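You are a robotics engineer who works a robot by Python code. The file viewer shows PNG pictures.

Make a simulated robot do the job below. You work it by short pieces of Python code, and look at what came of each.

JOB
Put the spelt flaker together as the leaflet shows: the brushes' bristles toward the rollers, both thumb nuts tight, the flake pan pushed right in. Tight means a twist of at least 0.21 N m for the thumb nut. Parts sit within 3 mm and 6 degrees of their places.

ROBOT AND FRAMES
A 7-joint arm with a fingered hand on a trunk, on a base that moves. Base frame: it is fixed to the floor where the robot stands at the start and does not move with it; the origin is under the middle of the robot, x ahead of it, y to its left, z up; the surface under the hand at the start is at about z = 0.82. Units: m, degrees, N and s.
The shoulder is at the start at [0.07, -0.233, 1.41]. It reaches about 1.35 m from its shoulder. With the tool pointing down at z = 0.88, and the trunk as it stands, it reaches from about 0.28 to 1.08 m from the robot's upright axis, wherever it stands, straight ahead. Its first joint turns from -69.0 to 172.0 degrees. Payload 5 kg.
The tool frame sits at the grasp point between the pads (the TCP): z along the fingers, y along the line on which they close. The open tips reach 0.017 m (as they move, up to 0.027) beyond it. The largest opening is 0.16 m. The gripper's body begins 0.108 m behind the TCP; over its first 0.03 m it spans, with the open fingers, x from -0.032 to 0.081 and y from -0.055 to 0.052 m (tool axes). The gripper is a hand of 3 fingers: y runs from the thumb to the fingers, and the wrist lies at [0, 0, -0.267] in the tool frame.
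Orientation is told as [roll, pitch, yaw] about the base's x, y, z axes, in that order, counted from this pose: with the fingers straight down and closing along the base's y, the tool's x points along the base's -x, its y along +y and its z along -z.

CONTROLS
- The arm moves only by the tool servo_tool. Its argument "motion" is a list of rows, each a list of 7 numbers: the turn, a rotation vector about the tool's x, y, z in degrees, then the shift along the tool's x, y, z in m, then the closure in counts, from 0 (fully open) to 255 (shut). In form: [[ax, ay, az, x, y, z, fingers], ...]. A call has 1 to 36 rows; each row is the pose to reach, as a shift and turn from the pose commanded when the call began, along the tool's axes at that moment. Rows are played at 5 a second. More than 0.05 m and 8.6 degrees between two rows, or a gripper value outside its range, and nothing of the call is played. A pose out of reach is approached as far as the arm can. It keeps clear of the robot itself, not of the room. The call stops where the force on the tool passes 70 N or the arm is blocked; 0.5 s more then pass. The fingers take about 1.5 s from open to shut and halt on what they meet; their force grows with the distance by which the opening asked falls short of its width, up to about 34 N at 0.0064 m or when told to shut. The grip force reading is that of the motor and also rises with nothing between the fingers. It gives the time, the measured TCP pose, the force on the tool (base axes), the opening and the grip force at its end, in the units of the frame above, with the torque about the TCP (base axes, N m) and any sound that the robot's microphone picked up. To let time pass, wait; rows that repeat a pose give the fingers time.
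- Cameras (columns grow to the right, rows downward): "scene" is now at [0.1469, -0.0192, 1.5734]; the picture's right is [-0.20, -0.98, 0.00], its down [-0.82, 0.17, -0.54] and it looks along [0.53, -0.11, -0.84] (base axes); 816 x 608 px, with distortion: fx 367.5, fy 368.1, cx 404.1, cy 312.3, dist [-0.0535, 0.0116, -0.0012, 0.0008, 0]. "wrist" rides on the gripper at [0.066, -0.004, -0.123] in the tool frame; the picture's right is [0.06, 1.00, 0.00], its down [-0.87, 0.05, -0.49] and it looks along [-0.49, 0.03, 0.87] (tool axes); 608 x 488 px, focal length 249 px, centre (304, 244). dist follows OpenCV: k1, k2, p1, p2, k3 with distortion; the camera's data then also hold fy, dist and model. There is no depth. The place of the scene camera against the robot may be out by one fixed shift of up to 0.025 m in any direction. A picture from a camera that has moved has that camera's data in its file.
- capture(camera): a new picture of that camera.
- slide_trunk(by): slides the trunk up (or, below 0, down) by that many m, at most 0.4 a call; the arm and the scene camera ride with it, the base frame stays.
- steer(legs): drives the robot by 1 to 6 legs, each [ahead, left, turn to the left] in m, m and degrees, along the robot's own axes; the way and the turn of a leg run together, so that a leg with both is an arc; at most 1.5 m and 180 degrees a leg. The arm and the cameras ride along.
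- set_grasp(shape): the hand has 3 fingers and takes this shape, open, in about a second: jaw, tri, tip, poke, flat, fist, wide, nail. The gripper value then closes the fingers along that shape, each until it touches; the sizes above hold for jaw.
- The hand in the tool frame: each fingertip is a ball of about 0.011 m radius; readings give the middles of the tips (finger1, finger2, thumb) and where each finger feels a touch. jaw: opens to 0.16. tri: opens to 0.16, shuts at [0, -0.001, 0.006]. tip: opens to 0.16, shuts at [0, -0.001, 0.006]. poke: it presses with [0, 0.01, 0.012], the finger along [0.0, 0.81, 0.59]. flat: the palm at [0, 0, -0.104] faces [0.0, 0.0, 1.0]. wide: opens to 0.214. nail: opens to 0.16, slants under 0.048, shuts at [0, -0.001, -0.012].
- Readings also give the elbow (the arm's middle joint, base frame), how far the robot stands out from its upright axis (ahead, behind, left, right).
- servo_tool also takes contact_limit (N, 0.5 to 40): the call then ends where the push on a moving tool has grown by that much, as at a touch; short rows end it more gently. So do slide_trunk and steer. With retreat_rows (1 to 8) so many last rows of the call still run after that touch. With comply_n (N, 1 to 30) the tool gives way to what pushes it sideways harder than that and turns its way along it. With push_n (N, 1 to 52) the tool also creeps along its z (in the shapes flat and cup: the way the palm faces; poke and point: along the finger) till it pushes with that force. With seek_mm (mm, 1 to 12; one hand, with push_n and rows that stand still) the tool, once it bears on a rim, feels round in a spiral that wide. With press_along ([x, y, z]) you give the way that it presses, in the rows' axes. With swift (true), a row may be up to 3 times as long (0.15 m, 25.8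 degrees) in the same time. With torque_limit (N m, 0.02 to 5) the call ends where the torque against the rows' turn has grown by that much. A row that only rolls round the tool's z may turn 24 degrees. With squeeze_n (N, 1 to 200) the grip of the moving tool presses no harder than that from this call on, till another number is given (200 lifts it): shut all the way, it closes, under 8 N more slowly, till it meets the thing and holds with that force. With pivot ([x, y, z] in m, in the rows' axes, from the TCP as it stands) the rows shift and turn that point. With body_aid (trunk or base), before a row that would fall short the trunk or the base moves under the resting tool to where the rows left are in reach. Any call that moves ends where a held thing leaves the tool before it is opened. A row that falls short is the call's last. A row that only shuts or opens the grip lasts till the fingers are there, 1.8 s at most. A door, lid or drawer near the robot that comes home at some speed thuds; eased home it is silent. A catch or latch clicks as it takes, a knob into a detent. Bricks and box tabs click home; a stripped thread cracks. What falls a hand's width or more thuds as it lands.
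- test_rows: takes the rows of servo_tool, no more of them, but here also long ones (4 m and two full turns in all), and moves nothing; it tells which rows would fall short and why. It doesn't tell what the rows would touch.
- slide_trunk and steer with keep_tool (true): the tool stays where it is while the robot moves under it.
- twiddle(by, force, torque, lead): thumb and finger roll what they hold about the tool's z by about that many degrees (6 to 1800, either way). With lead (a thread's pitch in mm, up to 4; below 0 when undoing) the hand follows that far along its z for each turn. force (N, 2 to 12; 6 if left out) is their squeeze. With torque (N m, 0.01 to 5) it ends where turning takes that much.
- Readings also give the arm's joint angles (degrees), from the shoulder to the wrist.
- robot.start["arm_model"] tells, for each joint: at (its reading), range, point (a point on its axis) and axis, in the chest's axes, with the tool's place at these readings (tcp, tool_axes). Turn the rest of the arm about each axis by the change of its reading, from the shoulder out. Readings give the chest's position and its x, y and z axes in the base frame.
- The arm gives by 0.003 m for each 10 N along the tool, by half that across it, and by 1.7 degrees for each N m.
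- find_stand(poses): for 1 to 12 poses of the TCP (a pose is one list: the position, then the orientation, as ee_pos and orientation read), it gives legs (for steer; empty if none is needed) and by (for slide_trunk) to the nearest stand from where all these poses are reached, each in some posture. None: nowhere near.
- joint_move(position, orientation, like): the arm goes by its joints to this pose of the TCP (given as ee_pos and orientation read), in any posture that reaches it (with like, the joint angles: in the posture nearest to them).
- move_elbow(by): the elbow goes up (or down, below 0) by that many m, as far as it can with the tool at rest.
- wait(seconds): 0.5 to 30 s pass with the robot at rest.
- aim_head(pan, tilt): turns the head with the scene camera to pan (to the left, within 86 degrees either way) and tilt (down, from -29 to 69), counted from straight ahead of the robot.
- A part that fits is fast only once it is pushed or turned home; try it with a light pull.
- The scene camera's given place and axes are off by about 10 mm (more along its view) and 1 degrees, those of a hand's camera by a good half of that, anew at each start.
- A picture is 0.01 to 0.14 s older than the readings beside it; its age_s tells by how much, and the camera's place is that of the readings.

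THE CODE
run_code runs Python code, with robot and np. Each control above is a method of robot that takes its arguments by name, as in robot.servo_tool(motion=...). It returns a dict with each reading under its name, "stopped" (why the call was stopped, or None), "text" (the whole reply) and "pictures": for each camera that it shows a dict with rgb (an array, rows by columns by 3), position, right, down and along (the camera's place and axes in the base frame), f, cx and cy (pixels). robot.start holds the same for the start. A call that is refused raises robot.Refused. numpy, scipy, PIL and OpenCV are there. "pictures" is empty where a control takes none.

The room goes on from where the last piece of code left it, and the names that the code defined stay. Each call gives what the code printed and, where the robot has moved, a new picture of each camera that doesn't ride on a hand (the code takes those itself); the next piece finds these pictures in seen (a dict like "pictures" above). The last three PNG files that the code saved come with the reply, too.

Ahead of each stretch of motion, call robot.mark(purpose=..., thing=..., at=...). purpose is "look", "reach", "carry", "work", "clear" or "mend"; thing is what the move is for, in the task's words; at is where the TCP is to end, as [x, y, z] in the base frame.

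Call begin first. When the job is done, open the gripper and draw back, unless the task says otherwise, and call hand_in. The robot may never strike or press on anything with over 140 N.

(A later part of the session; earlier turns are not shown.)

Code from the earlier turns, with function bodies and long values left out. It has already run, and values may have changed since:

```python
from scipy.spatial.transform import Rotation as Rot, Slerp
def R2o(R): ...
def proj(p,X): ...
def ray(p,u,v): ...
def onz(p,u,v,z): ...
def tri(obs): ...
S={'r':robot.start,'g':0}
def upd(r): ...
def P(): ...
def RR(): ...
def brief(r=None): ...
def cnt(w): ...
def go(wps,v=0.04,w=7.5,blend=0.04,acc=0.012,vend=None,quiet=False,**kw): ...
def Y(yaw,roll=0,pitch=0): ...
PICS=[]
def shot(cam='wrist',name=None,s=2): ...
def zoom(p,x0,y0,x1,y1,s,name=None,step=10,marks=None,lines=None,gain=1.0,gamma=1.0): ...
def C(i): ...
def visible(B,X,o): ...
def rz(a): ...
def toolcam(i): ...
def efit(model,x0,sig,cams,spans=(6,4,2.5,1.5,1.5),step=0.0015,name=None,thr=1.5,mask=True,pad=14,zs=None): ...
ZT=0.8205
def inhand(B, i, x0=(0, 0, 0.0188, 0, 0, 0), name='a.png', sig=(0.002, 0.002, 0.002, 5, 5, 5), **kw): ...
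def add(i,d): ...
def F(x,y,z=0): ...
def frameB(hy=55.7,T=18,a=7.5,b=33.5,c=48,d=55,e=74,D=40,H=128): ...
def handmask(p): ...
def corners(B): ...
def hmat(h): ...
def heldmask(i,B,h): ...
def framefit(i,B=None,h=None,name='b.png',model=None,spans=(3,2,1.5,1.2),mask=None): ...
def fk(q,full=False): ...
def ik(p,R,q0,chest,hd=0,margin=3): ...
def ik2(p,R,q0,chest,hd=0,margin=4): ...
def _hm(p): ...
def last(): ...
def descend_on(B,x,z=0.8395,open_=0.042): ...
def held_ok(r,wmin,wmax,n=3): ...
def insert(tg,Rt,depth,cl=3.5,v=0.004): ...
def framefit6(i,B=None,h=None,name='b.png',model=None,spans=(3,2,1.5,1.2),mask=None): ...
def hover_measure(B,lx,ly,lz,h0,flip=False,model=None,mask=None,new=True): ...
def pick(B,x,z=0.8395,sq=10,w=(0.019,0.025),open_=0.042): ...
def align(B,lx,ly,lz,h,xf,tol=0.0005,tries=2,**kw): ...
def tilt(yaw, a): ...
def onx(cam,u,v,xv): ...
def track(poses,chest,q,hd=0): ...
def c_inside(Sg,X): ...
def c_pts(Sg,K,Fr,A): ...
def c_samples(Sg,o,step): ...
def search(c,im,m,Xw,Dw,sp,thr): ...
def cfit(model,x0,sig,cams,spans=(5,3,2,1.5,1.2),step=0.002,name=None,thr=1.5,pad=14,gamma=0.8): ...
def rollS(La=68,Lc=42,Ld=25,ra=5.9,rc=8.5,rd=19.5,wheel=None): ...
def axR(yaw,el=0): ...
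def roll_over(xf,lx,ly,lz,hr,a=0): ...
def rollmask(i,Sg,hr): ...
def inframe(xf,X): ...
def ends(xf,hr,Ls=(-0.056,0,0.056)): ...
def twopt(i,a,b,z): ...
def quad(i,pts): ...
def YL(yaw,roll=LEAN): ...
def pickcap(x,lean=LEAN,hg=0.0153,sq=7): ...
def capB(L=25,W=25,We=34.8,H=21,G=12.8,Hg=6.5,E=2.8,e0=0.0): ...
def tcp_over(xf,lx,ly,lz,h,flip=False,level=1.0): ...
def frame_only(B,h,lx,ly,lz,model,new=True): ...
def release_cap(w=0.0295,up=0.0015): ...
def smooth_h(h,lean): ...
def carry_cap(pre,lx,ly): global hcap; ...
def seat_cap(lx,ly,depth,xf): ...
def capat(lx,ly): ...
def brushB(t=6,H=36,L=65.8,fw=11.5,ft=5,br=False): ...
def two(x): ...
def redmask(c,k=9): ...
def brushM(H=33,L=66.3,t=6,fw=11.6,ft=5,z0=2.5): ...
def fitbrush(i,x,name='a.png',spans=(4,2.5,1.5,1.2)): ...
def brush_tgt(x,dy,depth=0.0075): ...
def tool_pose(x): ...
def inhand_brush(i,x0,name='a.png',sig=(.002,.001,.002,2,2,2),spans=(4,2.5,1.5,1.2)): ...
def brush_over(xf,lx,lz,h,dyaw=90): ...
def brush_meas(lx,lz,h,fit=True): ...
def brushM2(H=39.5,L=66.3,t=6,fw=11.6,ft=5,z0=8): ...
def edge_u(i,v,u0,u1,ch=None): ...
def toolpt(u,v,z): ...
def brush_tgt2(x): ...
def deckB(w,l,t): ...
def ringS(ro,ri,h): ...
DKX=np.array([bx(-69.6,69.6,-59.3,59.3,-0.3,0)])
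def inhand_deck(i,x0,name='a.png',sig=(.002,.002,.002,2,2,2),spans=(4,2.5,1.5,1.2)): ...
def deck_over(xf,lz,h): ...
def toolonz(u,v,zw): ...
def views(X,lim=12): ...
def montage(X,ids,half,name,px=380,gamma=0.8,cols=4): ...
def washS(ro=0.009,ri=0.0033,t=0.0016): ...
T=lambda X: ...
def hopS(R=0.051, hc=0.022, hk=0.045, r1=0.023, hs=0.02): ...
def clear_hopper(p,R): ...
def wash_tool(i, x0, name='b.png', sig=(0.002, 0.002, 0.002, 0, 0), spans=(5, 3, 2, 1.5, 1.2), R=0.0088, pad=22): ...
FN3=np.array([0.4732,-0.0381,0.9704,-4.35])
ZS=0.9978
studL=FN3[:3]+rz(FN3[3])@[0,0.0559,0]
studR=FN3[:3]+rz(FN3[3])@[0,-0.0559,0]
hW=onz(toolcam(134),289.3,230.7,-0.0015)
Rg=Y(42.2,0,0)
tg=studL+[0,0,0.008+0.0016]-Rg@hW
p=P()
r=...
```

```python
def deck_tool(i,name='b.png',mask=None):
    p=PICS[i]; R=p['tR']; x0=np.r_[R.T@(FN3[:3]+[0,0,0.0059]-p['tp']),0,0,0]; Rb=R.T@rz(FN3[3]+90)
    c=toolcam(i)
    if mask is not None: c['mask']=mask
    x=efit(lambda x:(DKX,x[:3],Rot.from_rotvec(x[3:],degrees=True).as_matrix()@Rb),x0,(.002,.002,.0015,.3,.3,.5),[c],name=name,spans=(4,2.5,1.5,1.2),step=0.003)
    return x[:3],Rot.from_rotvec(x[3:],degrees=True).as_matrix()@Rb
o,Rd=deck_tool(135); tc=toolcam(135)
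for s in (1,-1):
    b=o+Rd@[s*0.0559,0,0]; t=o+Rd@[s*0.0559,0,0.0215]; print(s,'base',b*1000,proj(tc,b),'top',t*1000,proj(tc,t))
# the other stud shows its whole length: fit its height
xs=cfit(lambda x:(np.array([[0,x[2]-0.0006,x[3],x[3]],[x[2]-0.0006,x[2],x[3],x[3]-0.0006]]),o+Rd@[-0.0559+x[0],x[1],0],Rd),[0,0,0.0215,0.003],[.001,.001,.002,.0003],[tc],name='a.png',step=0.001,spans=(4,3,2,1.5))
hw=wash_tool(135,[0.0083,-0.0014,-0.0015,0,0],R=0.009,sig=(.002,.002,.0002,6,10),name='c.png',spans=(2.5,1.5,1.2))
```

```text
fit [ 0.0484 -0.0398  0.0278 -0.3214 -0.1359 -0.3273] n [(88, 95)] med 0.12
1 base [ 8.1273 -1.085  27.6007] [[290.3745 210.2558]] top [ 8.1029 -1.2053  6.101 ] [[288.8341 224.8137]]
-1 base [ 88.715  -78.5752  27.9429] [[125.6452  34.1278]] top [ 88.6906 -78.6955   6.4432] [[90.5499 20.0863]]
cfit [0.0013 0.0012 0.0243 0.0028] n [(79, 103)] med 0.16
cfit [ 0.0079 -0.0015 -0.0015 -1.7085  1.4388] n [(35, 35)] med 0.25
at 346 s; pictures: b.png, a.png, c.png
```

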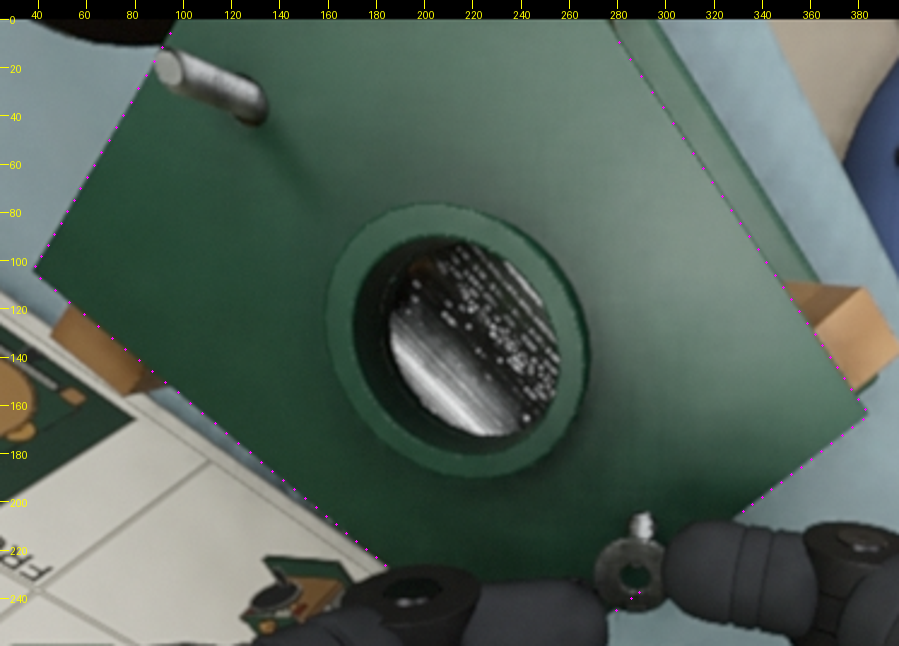

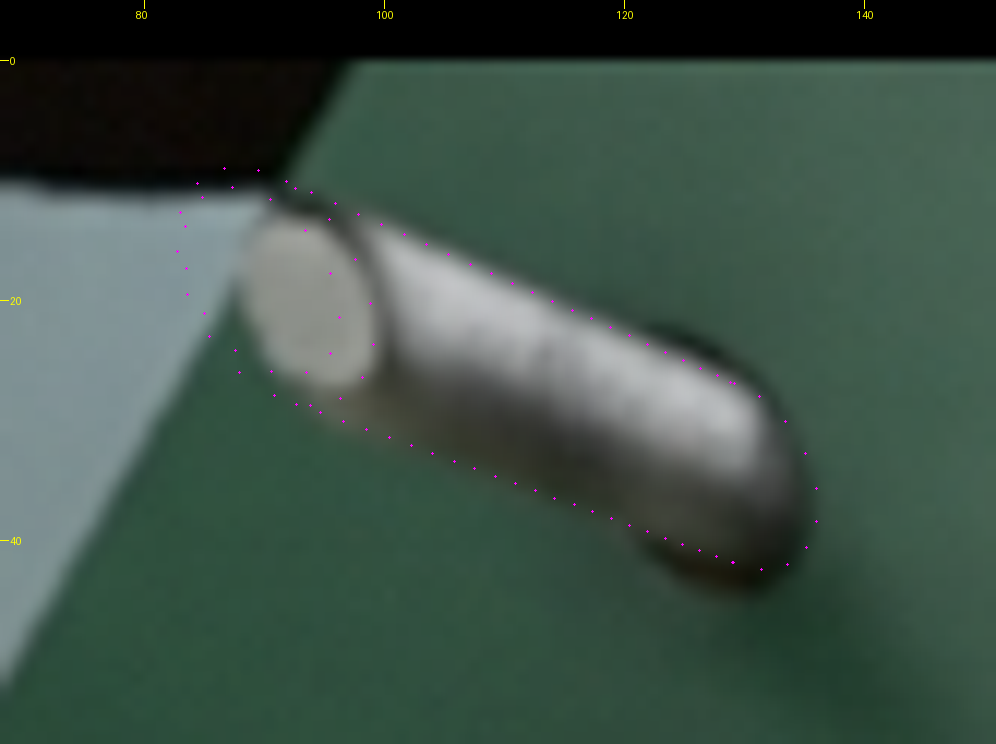

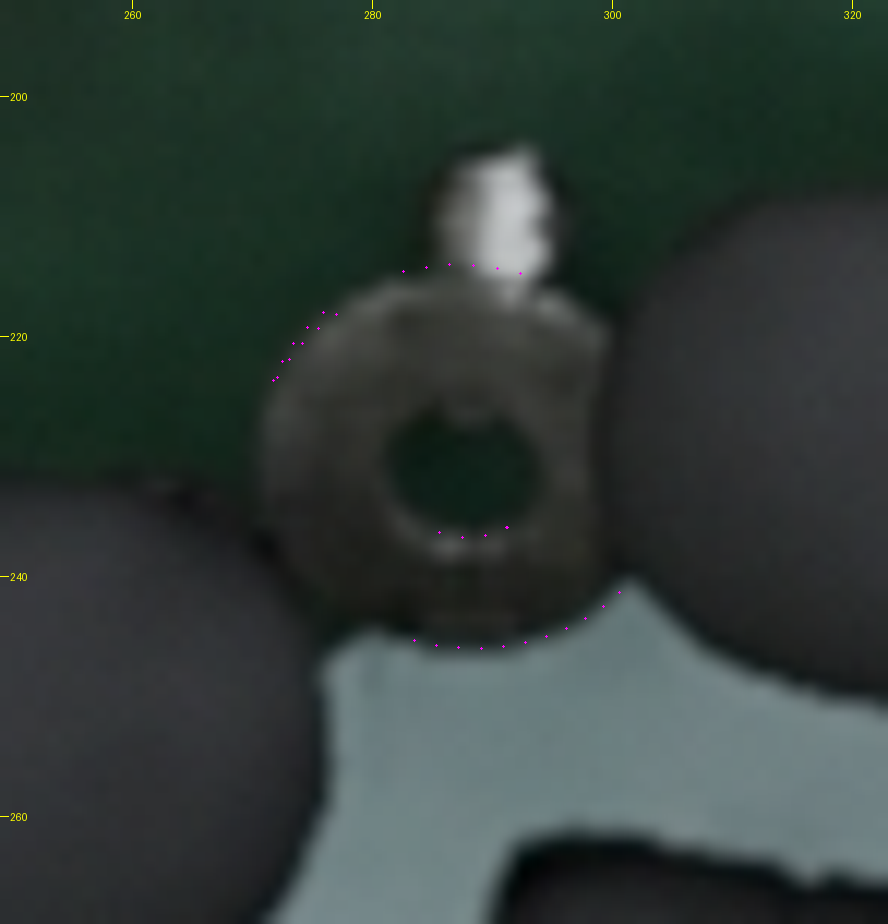

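```python
r=go([(P()+RR()@np.array([0.0002,0.0001,0.0064]),RR(),None)],v=0.002,acc=0.0015)
shot('wrist'); zoom(PICS[-1],265,200,315,255,18,'a.png',gamma=0.55,step=5)
o,Rd=deck_tool(last()); b=o+Rd@[0.0559,0,0]; t=o+Rd@[0.0559,0,0.020]; print('base',b*1000,proj(tc,b),'top',t*1000,proj(tc,t))
```

```text
{'time_s': 347.6, 'ee_pos': [0.4817, 0.0247, 0.9992], 'orientation': [0.0, -0.2, 42.1], 'ft_force': [0.4, -0.7, -0.5], 'moment': [0.02, 0.02, 0.02], 'opening': 0.0052, 'grip_force': 4.7, 'stopped': None}
    fingertips: [[0.0138, 0.0157, -0.0108], [-0.0148, 0.009, -0.0129], [-0.0004, -0.0171, -0.0121]]
    touch: [[0.0083, 0.0077, -0.0012], -, [0.0072, -0.0091, -0.0006]]
    joint angles: [93.5, 52.1, -122.0, 134.4, -66.9, -18.8, 35.6]
    joints allow a turn about the tool's z of: [130.0, -200.0]
pic 136
fit [ 0.0482 -0.0405  0.0222 -0.1415 -0.0118 -0.1942] n [(80, 94)] med 0.1
base [ 7.8051 -1.863  22.2603] [[288.7714 213.9545]] top [ 7.7393 -1.9121  2.2605] [[287.2086 228.3893]]
at 348 s; pictures: scene, a.png, b.png
```

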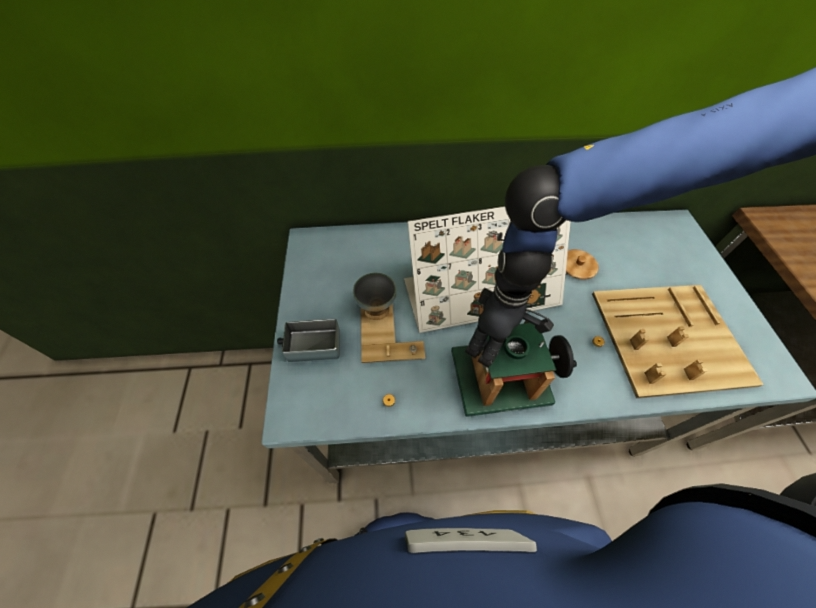

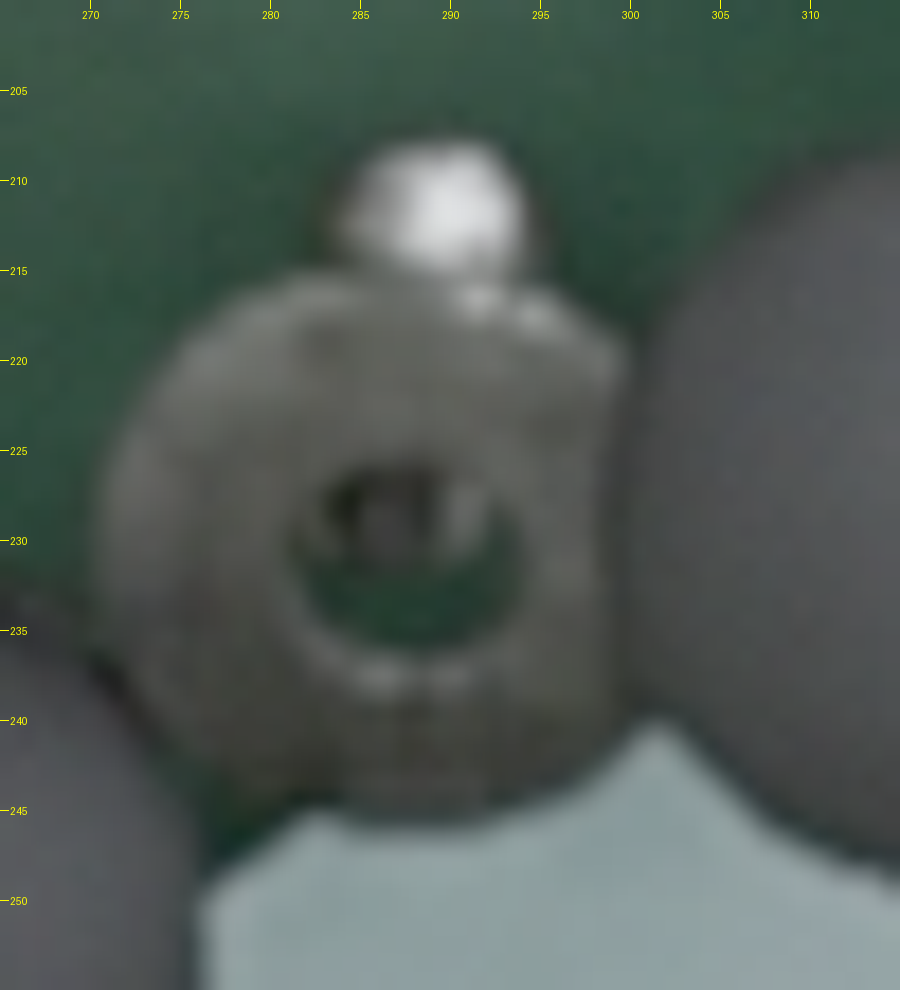

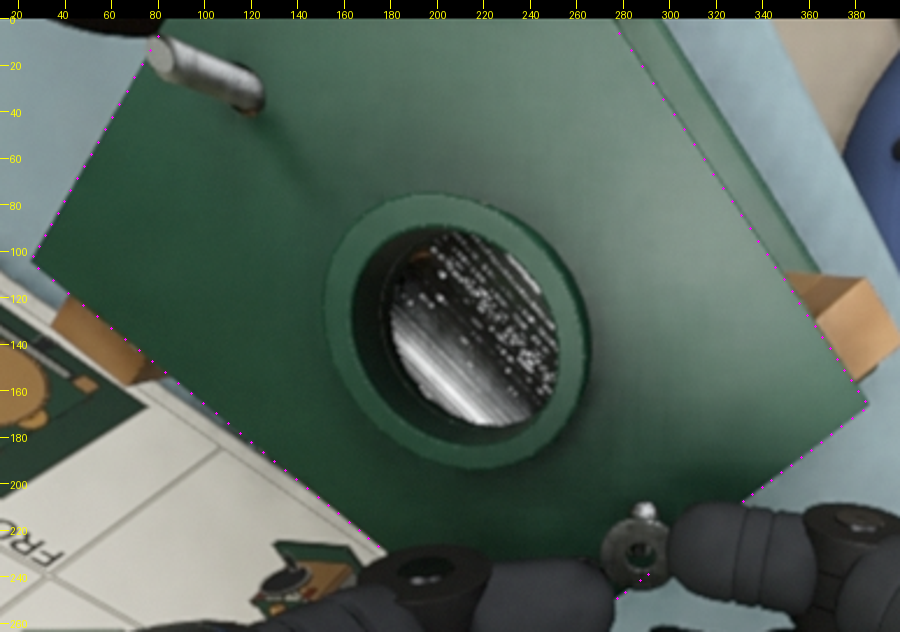

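```python
d=RR()@np.array([0.0003,-0.0004,0]); pp=P()
r=go([(pp+d-[0,0,0.0005],RR(),None),(pp+d-[0,0,0.006],RR(),None)],v=0.0012,acc=0.001,blend=0.0003,contact_limit=2.0)
shot('wrist'); zoom(PICS[-1],265,200,315,255,18,'a.png',gamma=0.55,step=5)
```

```text
{'time_s': 349.1, 'ee_pos': [0.483, 0.0239, 0.9924], 'orientation': [0.0, -0.2, 42.1], 'ft_force': [-0.1, 0.2, -0.1], 'moment': [-0.01, 0.04, 0.03], 'opening': 0.0052, 'grip_force': 5.5, 'stopped': None}
    fingertips: [[0.0138, 0.0157, -0.0108], [-0.0148, 0.009, -0.0129], [-0.0004, -0.0171, -0.0121]]
    touch: [[0.0088, 0.0081, -0.001], -, [0.0069, -0.0091, -0.0003]]
    joint angles: [92.9, 52.1, -122.0, 133.9, -66.6, -19.2, 35.1]
    joints allow a turn about the tool's z of: [130.0, -200.0]
pic 137
at 349 s; pictures: scene, a.png
```

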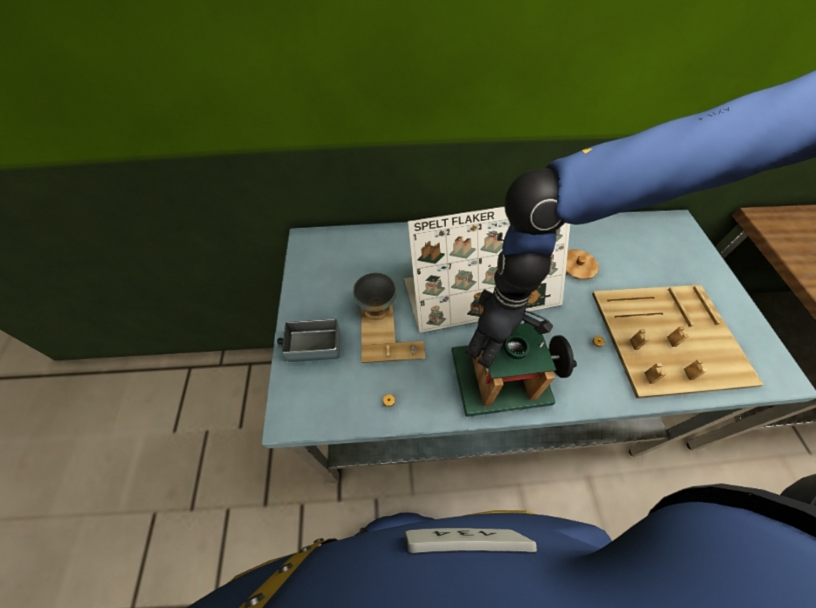

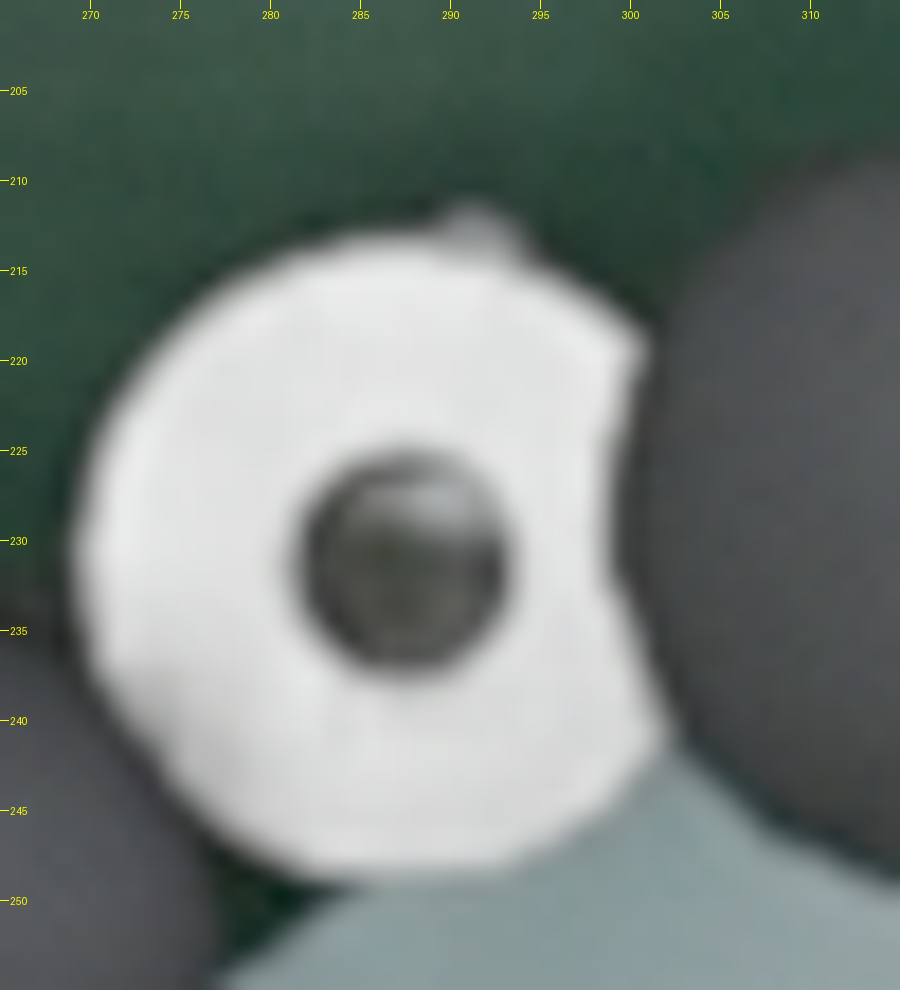

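```python
pp=P(); d=RR()@np.array([-0.0002,0,0])
r=go([(pp+d-[0,0,0.005],RR(),None)],v=0.0015,acc=0.001,contact_limit=2.0)
shot('wrist'); zoom(PICS[-1],265,200,315,255,18,'a.png',gamma=0.55,step=5)
```

```text
{'time_s': 350.2, 'ee_pos': [0.4826, 0.024, 0.9879], 'orientation': [0.0, -0.2, 42.1], 'ft_force': [-0.4, -0.4, -0.6], 'moment': [0.01, 0.01, -0.03], 'opening': 0.0052, 'grip_force': 4.6, 'stopped': None}
    fingertips: [[0.0138, 0.0157, -0.0108], [-0.0148, 0.009, -0.0129], [-0.0004, -0.0171, -0.0121]]
    touch: [[0.0093, 0.0081, -0.0016], -, [0.0067, -0.0093, -0.0008]]
    joint angles: [92.3, 52.0, -122.1, 133.6, -66.2, -19.7, 34.8]
    joints allow a turn about the tool's z of: [140.0, -200.0]
pic 138
at 350 s; pictures: scene, a.png
```

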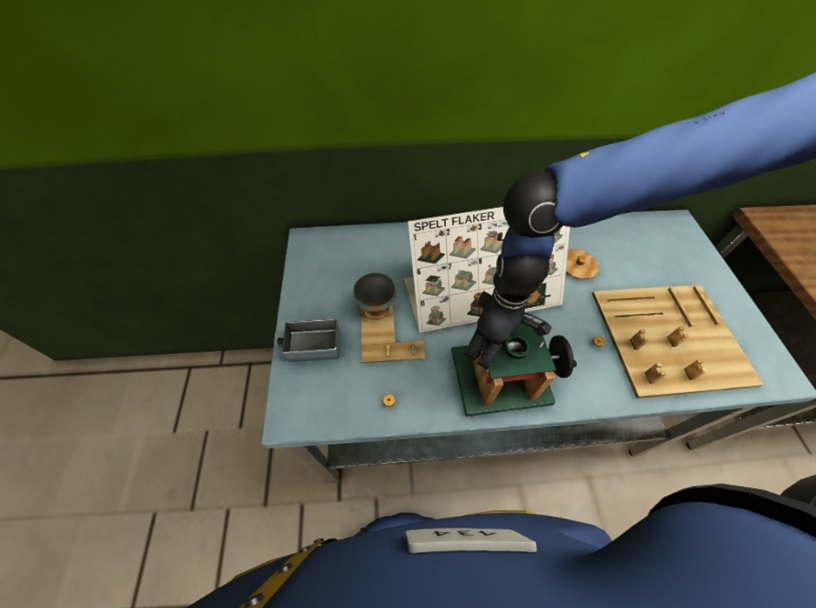

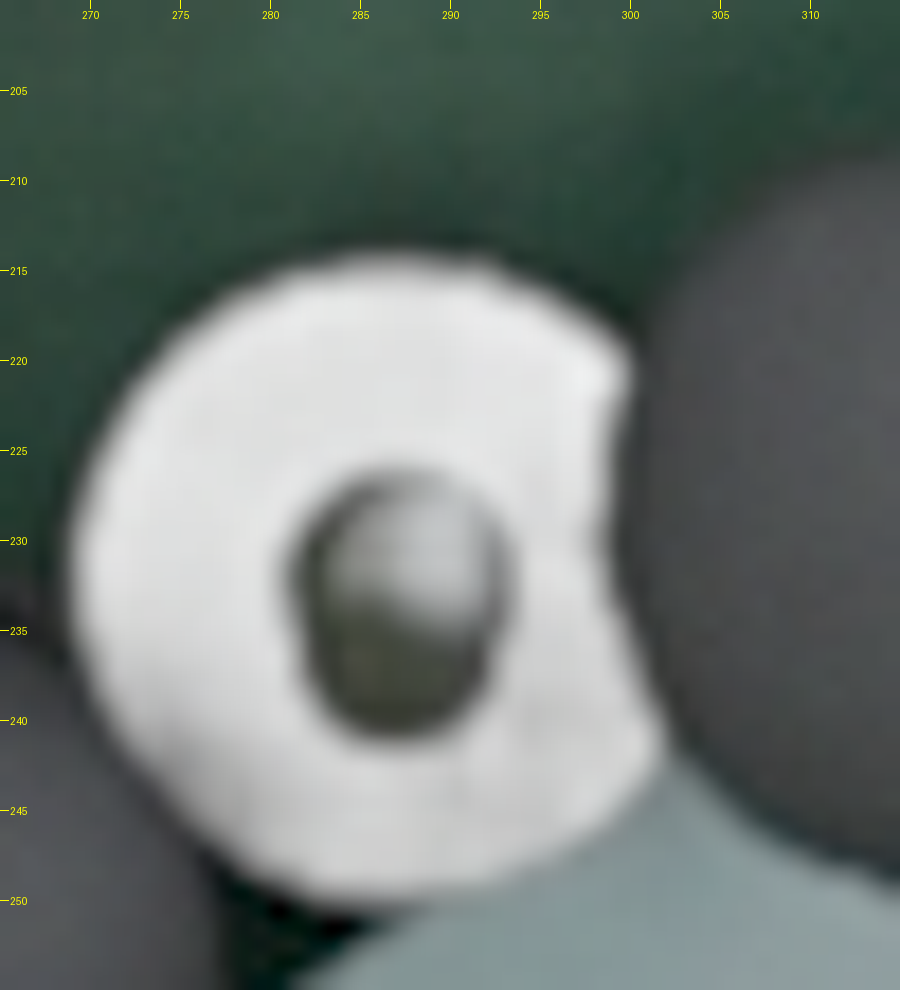

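```python
pp=P()
r=go([(pp-[0,0,0.0075],RR(),None)],v=0.002,acc=0.001,contact_limit=2.0)
robot.mark(purpose="clear",thing="washer",at=[0.483,0.024,1.02])
g=cnt(0.022); r=upd(robot.servo_tool(motion=[[0,0,0,0,0,0,g]]*2)); S['g']=g; brief()
shot('wrist'); zoom(PICS[-1],245,180,335,270,11,'a.png',gamma=0.6)
```

```text
{'time_s': 351.8, 'ee_pos': [0.4822, 0.0244, 0.9832], 'orientation': [0.0, -0.2, 42.1], 'ft_force': [0.1, -0.2, -0.5], 'moment': [0.01, 0.01, -0.01], 'opening': 0.0042, 'grip_force': 4.8, 'stopped': "stopped in row 5: the force on the tool changed by as much as was asked; the commanded pose now lies on the row's line, as far along as the tool got"}
    fingertips: [[0.0154, 0.0134, -0.0104], [-0.0151, 0.0083, -0.0126], [-0.0008, -0.0143, -0.0138]]
    touch: [[0.0095, 0.0067, -0.001], -, [0.0041, -0.0078, -0.0032]]
    joint angles: [91.7, 52.0, -122.1, 133.3, -66.0, -20.2, 34.5]
    joints allow a turn about the tool's z of: [140.0, -200.0]
    stopped in row 5: the force on the tool changed by as much as was asked; the commanded pose now lies on the row's line, as far along as the tool got
{'time_s': 353.1, 'ee_pos': [0.4822, 0.0244, 0.9832], 'orientation': [0.0, -0.2, 42.1], 'ft_force': [-0.5, -0.3, 0.2], 'moment': [0.0, 0.02, 0.02], 'opening': 0.0217, 'grip_force': 0.0, 'stopped': None}
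    mean force: [-0.14, -0.1, -0.14]
    fingertips: [[0.0151, 0.0219, -0.0127], [-0.0147, 0.0208, -0.0125], [0.0, -0.0233, -0.0133]]
    joint angles: [91.7, 52.0, -122.1, 133.3, -66.0, -20.2, 34.5]
    joints allow a turn about the tool's z of: [140.0, -200.0]
pic 139
at 353 s; pictures: scene, a.png
```

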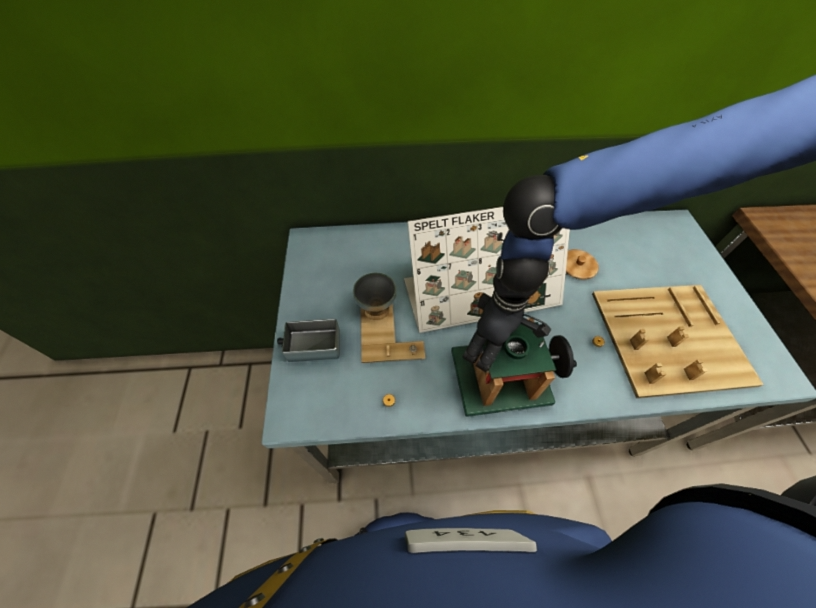

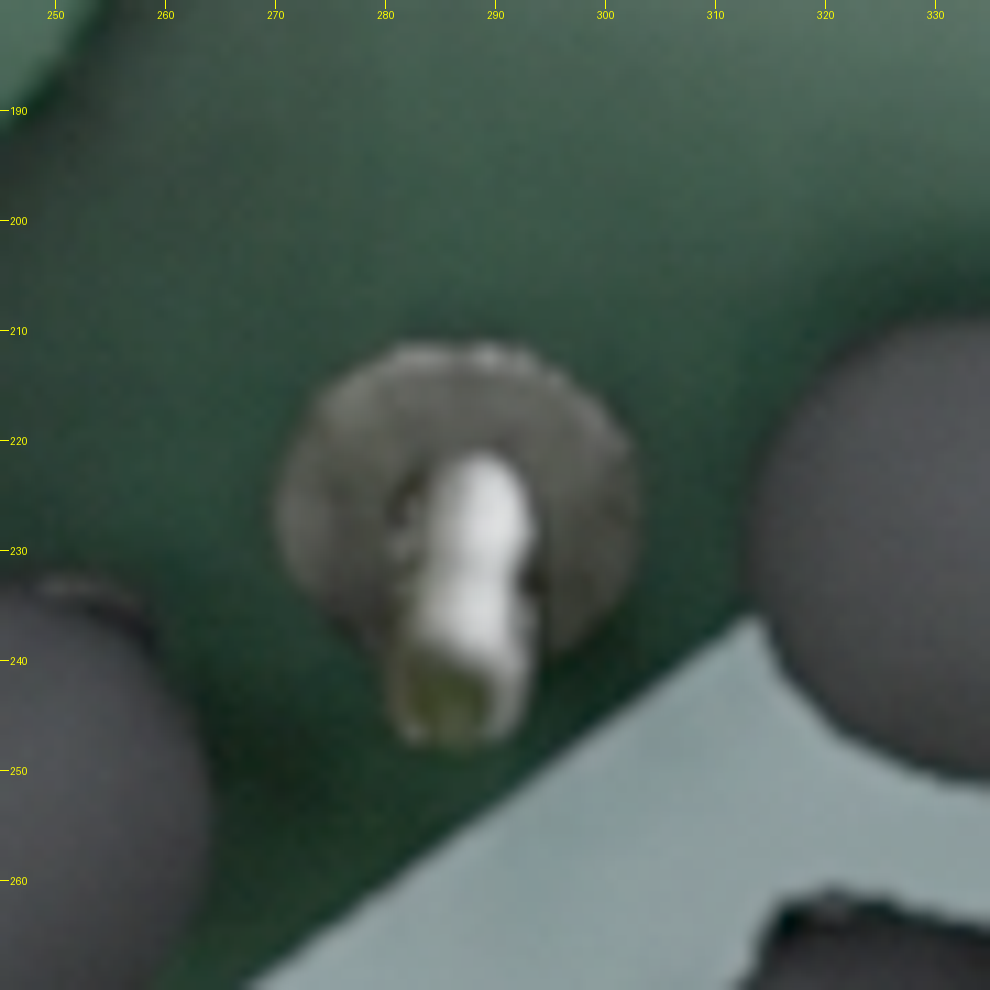

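```python
foot=onz(C(127),103.5,126.5,ZT+0.001); foot2=onz(C(125),263.3,262.5,ZT+0.001); print(foot,foot2)
e,res=tri([(C(125),259,395),(C(127),0,186)]) if False else (None,None)
# left edge of the leaflet's front panel: plane through two views
def line3(i,a,b,j,c_,d_):
    n1=np.cross(ray(C(i),*a),ray(C(i),*b)); n2=np.cross(ray(C(j),*c_),ray(C(j),*d_)); d=np.cross(n1,n2); d/=np.linalg.norm(d); return d*np.sign(d[2])
dl=line3(125,(263.3,262.5),(257,480),127,(103.5,126.5),(0,186)); print(dl)
w1=np.array([0.5890,0.1612,0.8342]); Rg=Y(78,-0.2); tgw=w1-Rg@np.array([0.0075,-0.0005,-0.0018]); print(tgw)
for nm,X,r_ in [('knuckle',[0,-0.067,-0.059],0.0185),('dist',[0,-0.047,-0.022],0.014),('mid',[0,-0.055,-0.085],0.019)]:
    W=tgw+Rg@np.array(X)-(foot+foot2)/2; print(nm,1000*(np.linalg.norm(W-dl*(W@dl))-r_))
```

```text
[0.6387 0.1331 0.8215] [0.6391 0.1326 0.8215]
[0.3924 0.0395 0.919 ]
[0.5901 0.1686 0.8324]
knuckle 4.220237819065022
dist 15.373703313651353
mid 20.375036275779575
at 353 s; pictures: none, as the robot has not moved
```

```python
Rg=Y(98,-0.3); tgw=w1-Rg@np.array([-0.0075,-0.0005,-0.0018]); print(tgw)
robot.mark(purpose="reach",thing="washer",at=[float(tgw[0]),float(tgw[1]),0.833])
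p=P()
go([([p[0],p[1],1.02],None,None),([0.54,0.14,1.01],Y(70),cnt(0.0175)),([tgw[0]-0.008,tgw[1]+0.012,0.92],Rg,None),(tgw+[0,0.002,0.03],Rg,None),(tgw+[0,0,0.011],Rg,None)],v=0.03,acc=0.006,vend=0.003,blend=0.025)
shot('wrist','w.png'); hw=wash_tool(last(),[*(RR().T@(w1-P())),0,0],R=0.009)
zoom(PICS[-1],235,185,355,305,8,'a.png',gamma=0.6)
```

```text
[0.5896 0.1537 0.8324]
{'time_s': 357.2, 'ee_pos': [0.5892, 0.1525, 0.842], 'orientation': [-0.1, 0.0, 97.8], 'ft_force': [-0.6, 0.1, -0.6], 'moment': [-0.04, 0.05, 0.0], 'opening': 0.0171, 'grip_force': 0.0, 'stopped': None}
    fingertips: [[0.0149, 0.0187, -0.012], [-0.0144, 0.0188, -0.0119], [0.0, -0.0205, -0.0123]]
    joint angles: [82.3, 31.1, -123.6, 109.9, -56.1, -18.6, -22.9]
    joints allow a turn about the tool's z of: [200.0, -150.0]
pic 140
cfit [-0.0102 -0.0017  0.0077  0.      0.    ] n [(126, 128)] med 0.28
at 357 s; pictures: scene, w.png, b.png, a.png
```

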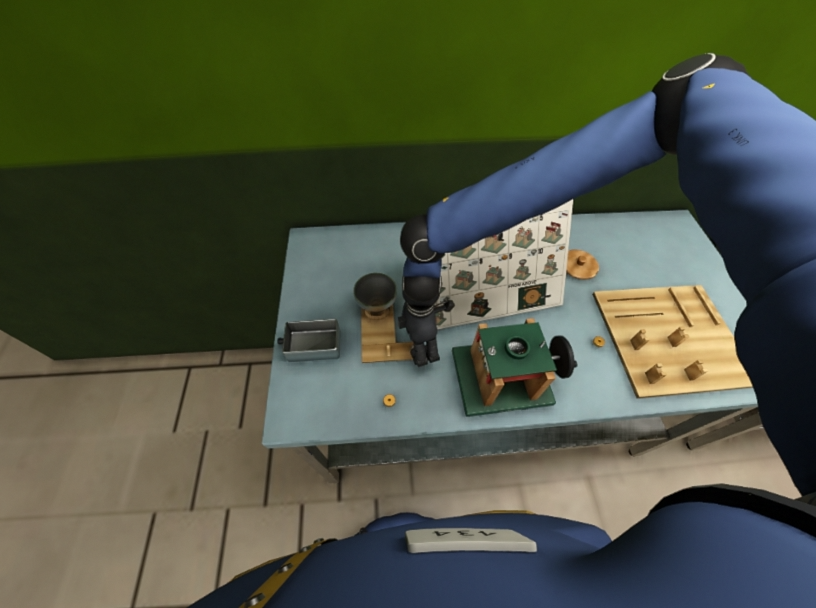

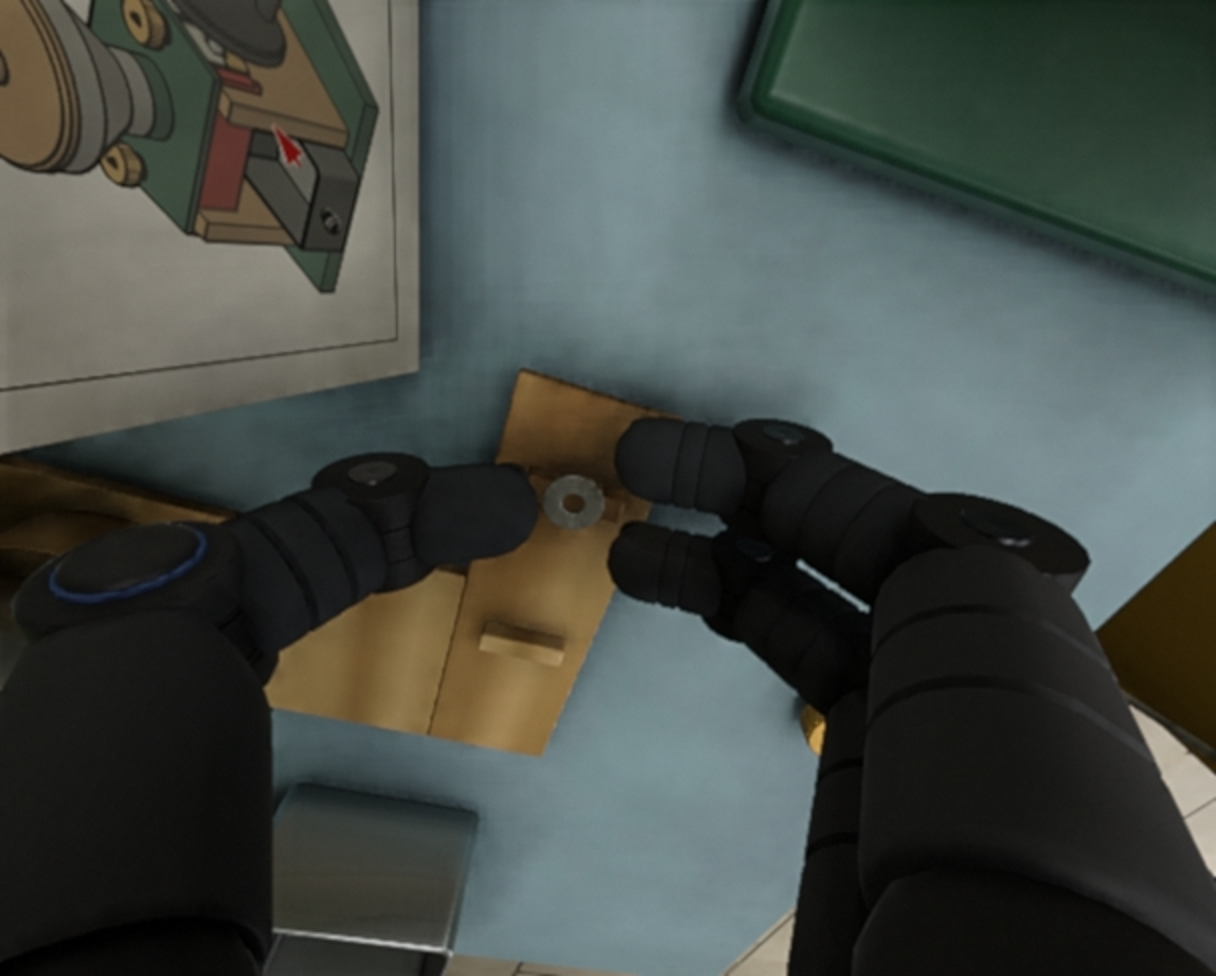

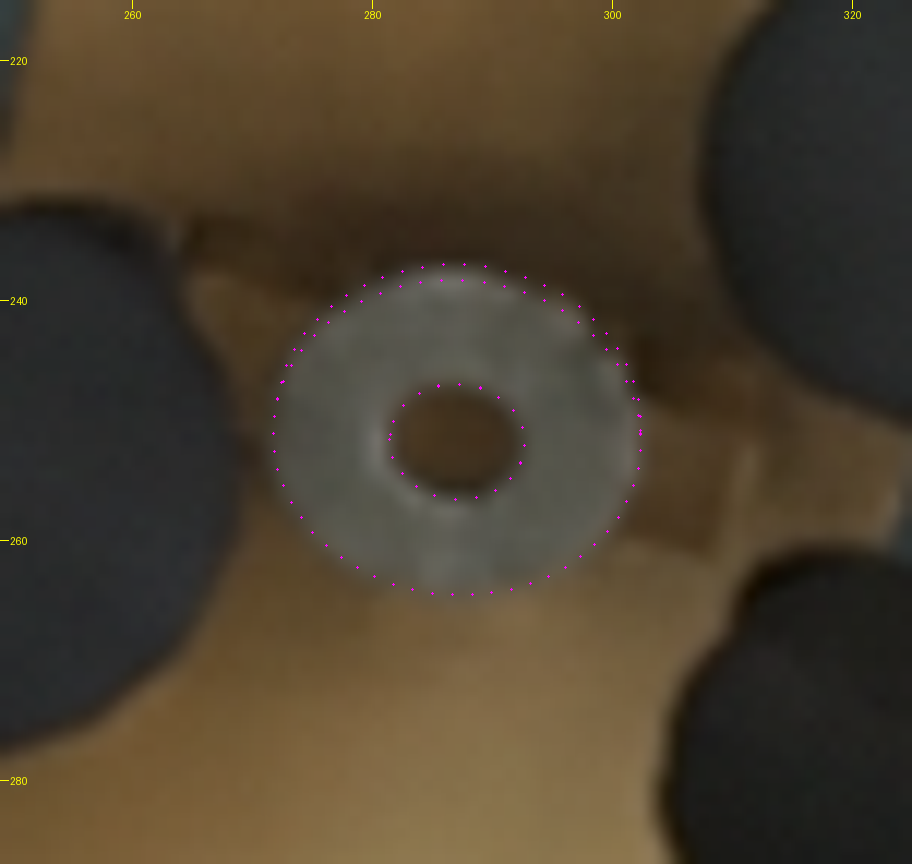

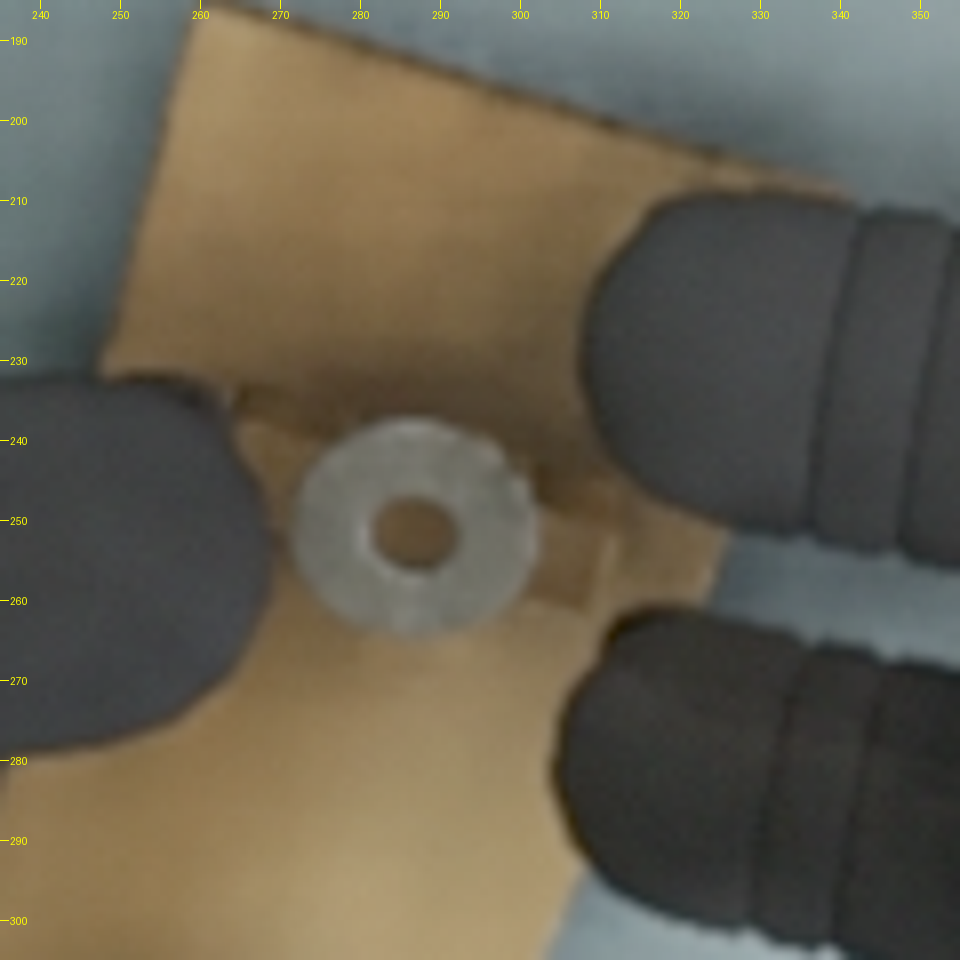

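```python
pp=P(); d=RR()@np.array([hw[0]+0.0075,hw[1]+0.0007,0])
go([(pp+d-[0,0,0.003],RR(),None),(pp+d-[0,0,0.0072],RR(),None)],v=0.003,acc=0.002,vend=0.0015,blend=0.002)
shot('wrist'); hw=wash_tool(last(),[-0.0075,-0.0007,0.0005,0,0],R=0.009)
zoom(PICS[-1],235,185,355,305,8,'a.png',gamma=0.6)
```

```text
{'time_s': 358.5, 'ee_pos': [0.5905, 0.1567, 0.8359], 'orientation': [-0.1, -0.1, 97.8], 'ft_force': [0.6, -0.2, 0.0], 'moment': [-0.01, -0.06, 0.04], 'opening': 0.0171, 'grip_force': 0.0, 'stopped': None}
    fingertips: [[0.0149, 0.0187, -0.012], [-0.0144, 0.0188, -0.0119], [0.0, -0.0205, -0.0123]]
    joint angles: [81.7, 30.7, -123.6, 109.2, -55.7, -18.8, -23.1]
    joints allow a turn about the tool's z of: [200.0, -150.0]
pic 141
cfit [-0.0071 -0.0003  0.0013  0.      0.    ] n [(122, 128)] med 0.27
at 358 s; pictures: scene, b.png, a.png
```

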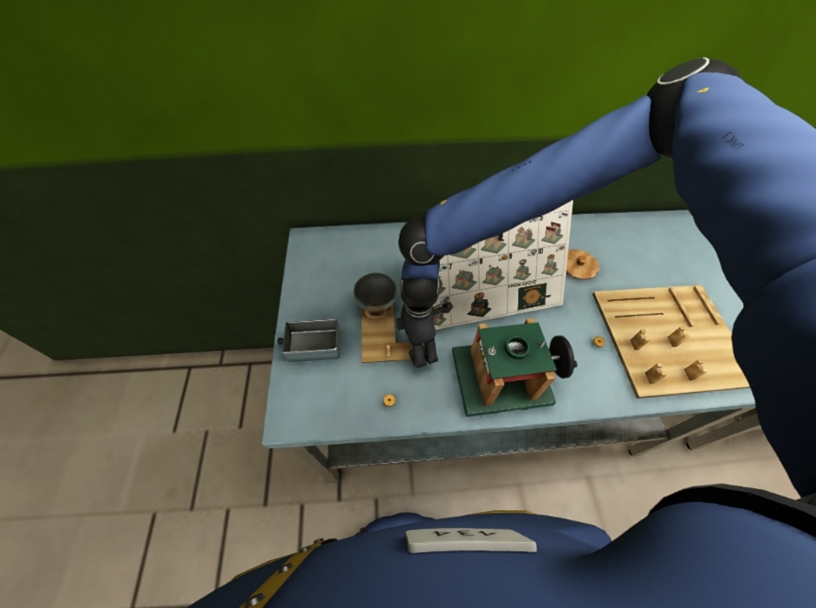

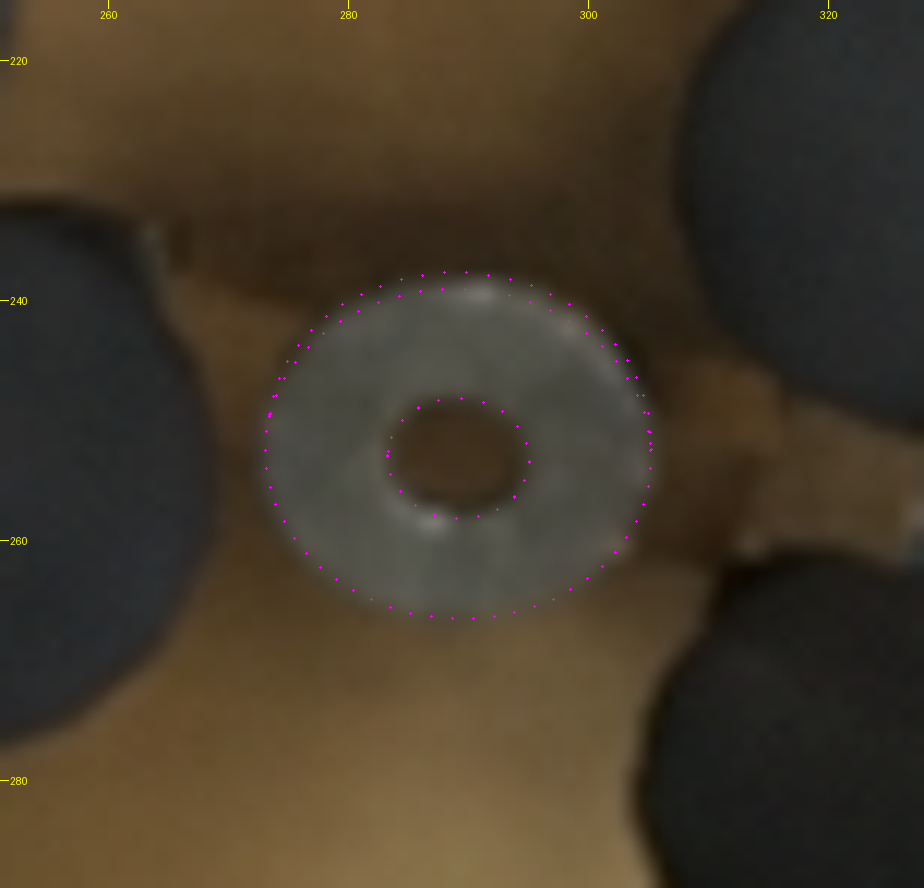

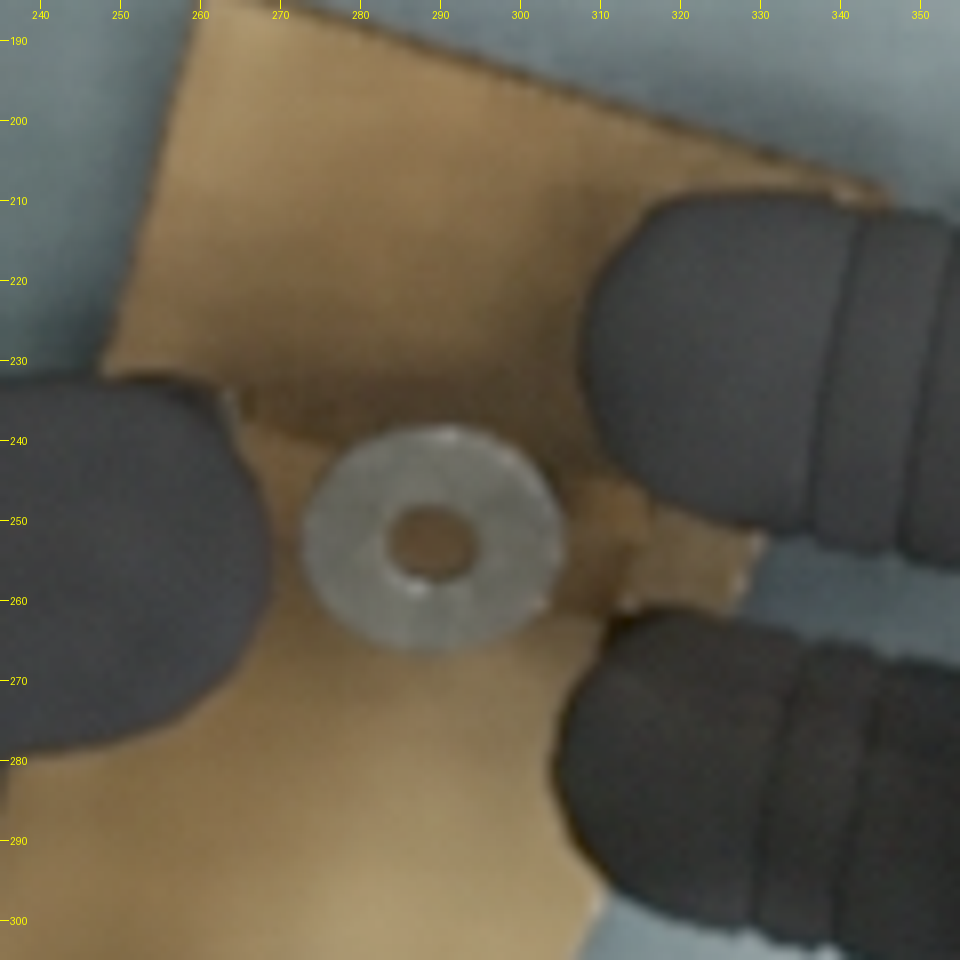

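```python
import inspect
print(brief(S['r']) if callable(brief) else '')
```

```text
{'time_s': 358.5, 'ee_pos': [0.5905, 0.1567, 0.8359], 'orientation': [-0.1, -0.1, 97.8], 'ft_force': [0.6, -0.2, 0.0], 'moment': [-0.01, -0.06, 0.04], 'opening': 0.0171, 'grip_force': 0.0, 'stopped': None}
    fingertips: [[0.0149, 0.0187, -0.012], [-0.0144, 0.0188, -0.0119], [0.0, -0.0205, -0.0123]]
    joint angles: [81.7, 30.7, -123.6, 109.2, -55.7, -18.8, -23.1]
    joints allow a turn about the tool's z of: [200.0, -150.0]
None
at 358 s; pictures: none, as the robot has not moved
```

```python
p=shot('wrist','a.png'); i=len(PICS)-1
x=wash_tool(i,[-0.0071,-0.0003,0.0013,0,0],R=0.009); print(x)
zoom(p,260,215,360,300,10,'c.png')
print(S['r']['text'])
```

```text
pic 142
cfit [-0.0071 -0.0003  0.0012  0.      0.    ] n [(123, 128)] med 0.28
[-0.0071 -0.0003  0.0012  0.      0.    ]
time_s: 358.5
ee_pos: [0.5905, 0.1567, 0.8359]
orientation: [-0.1, -0.1, 97.8]
ft_force: [0.6, -0.2, 0.0]
moment: [-0.01, -0.06, 0.04]
opening: 0.0171
grip_force: 0.0
shape: nail
fingertips: [[0.0149, 0.0187, -0.012], [-0.0144, 0.0188, -0.0119], [0.0, -0.0205, -0.0123]]
joint angles: [81.7, 30.7, -123.6, 109.2, -55.7, -18.8, -23.1]
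elbow: [0.5577, -0.1965, 1.4347]
joints allow a turn about the tool's z of: [200.0, -150.0]
trunk travel left (down, up): [-0.916, 0.024]
robot x, y, heading: [0.0016, 0.2973, -0.2]
stands out: [0.691, 0.28, 0.28, 0.593]
chest position: [0.0075, 0.2927, 1.5258]
chest axes: [[1.0, -0.0033, -0.0045], [0.0033, 1.0, 0.0035], [0.0045, -0.0035, 1.0]]
head pan, tilt: [-11.6, 56.9]
at 358 s; pictures: a.png, b.png, c.png
```

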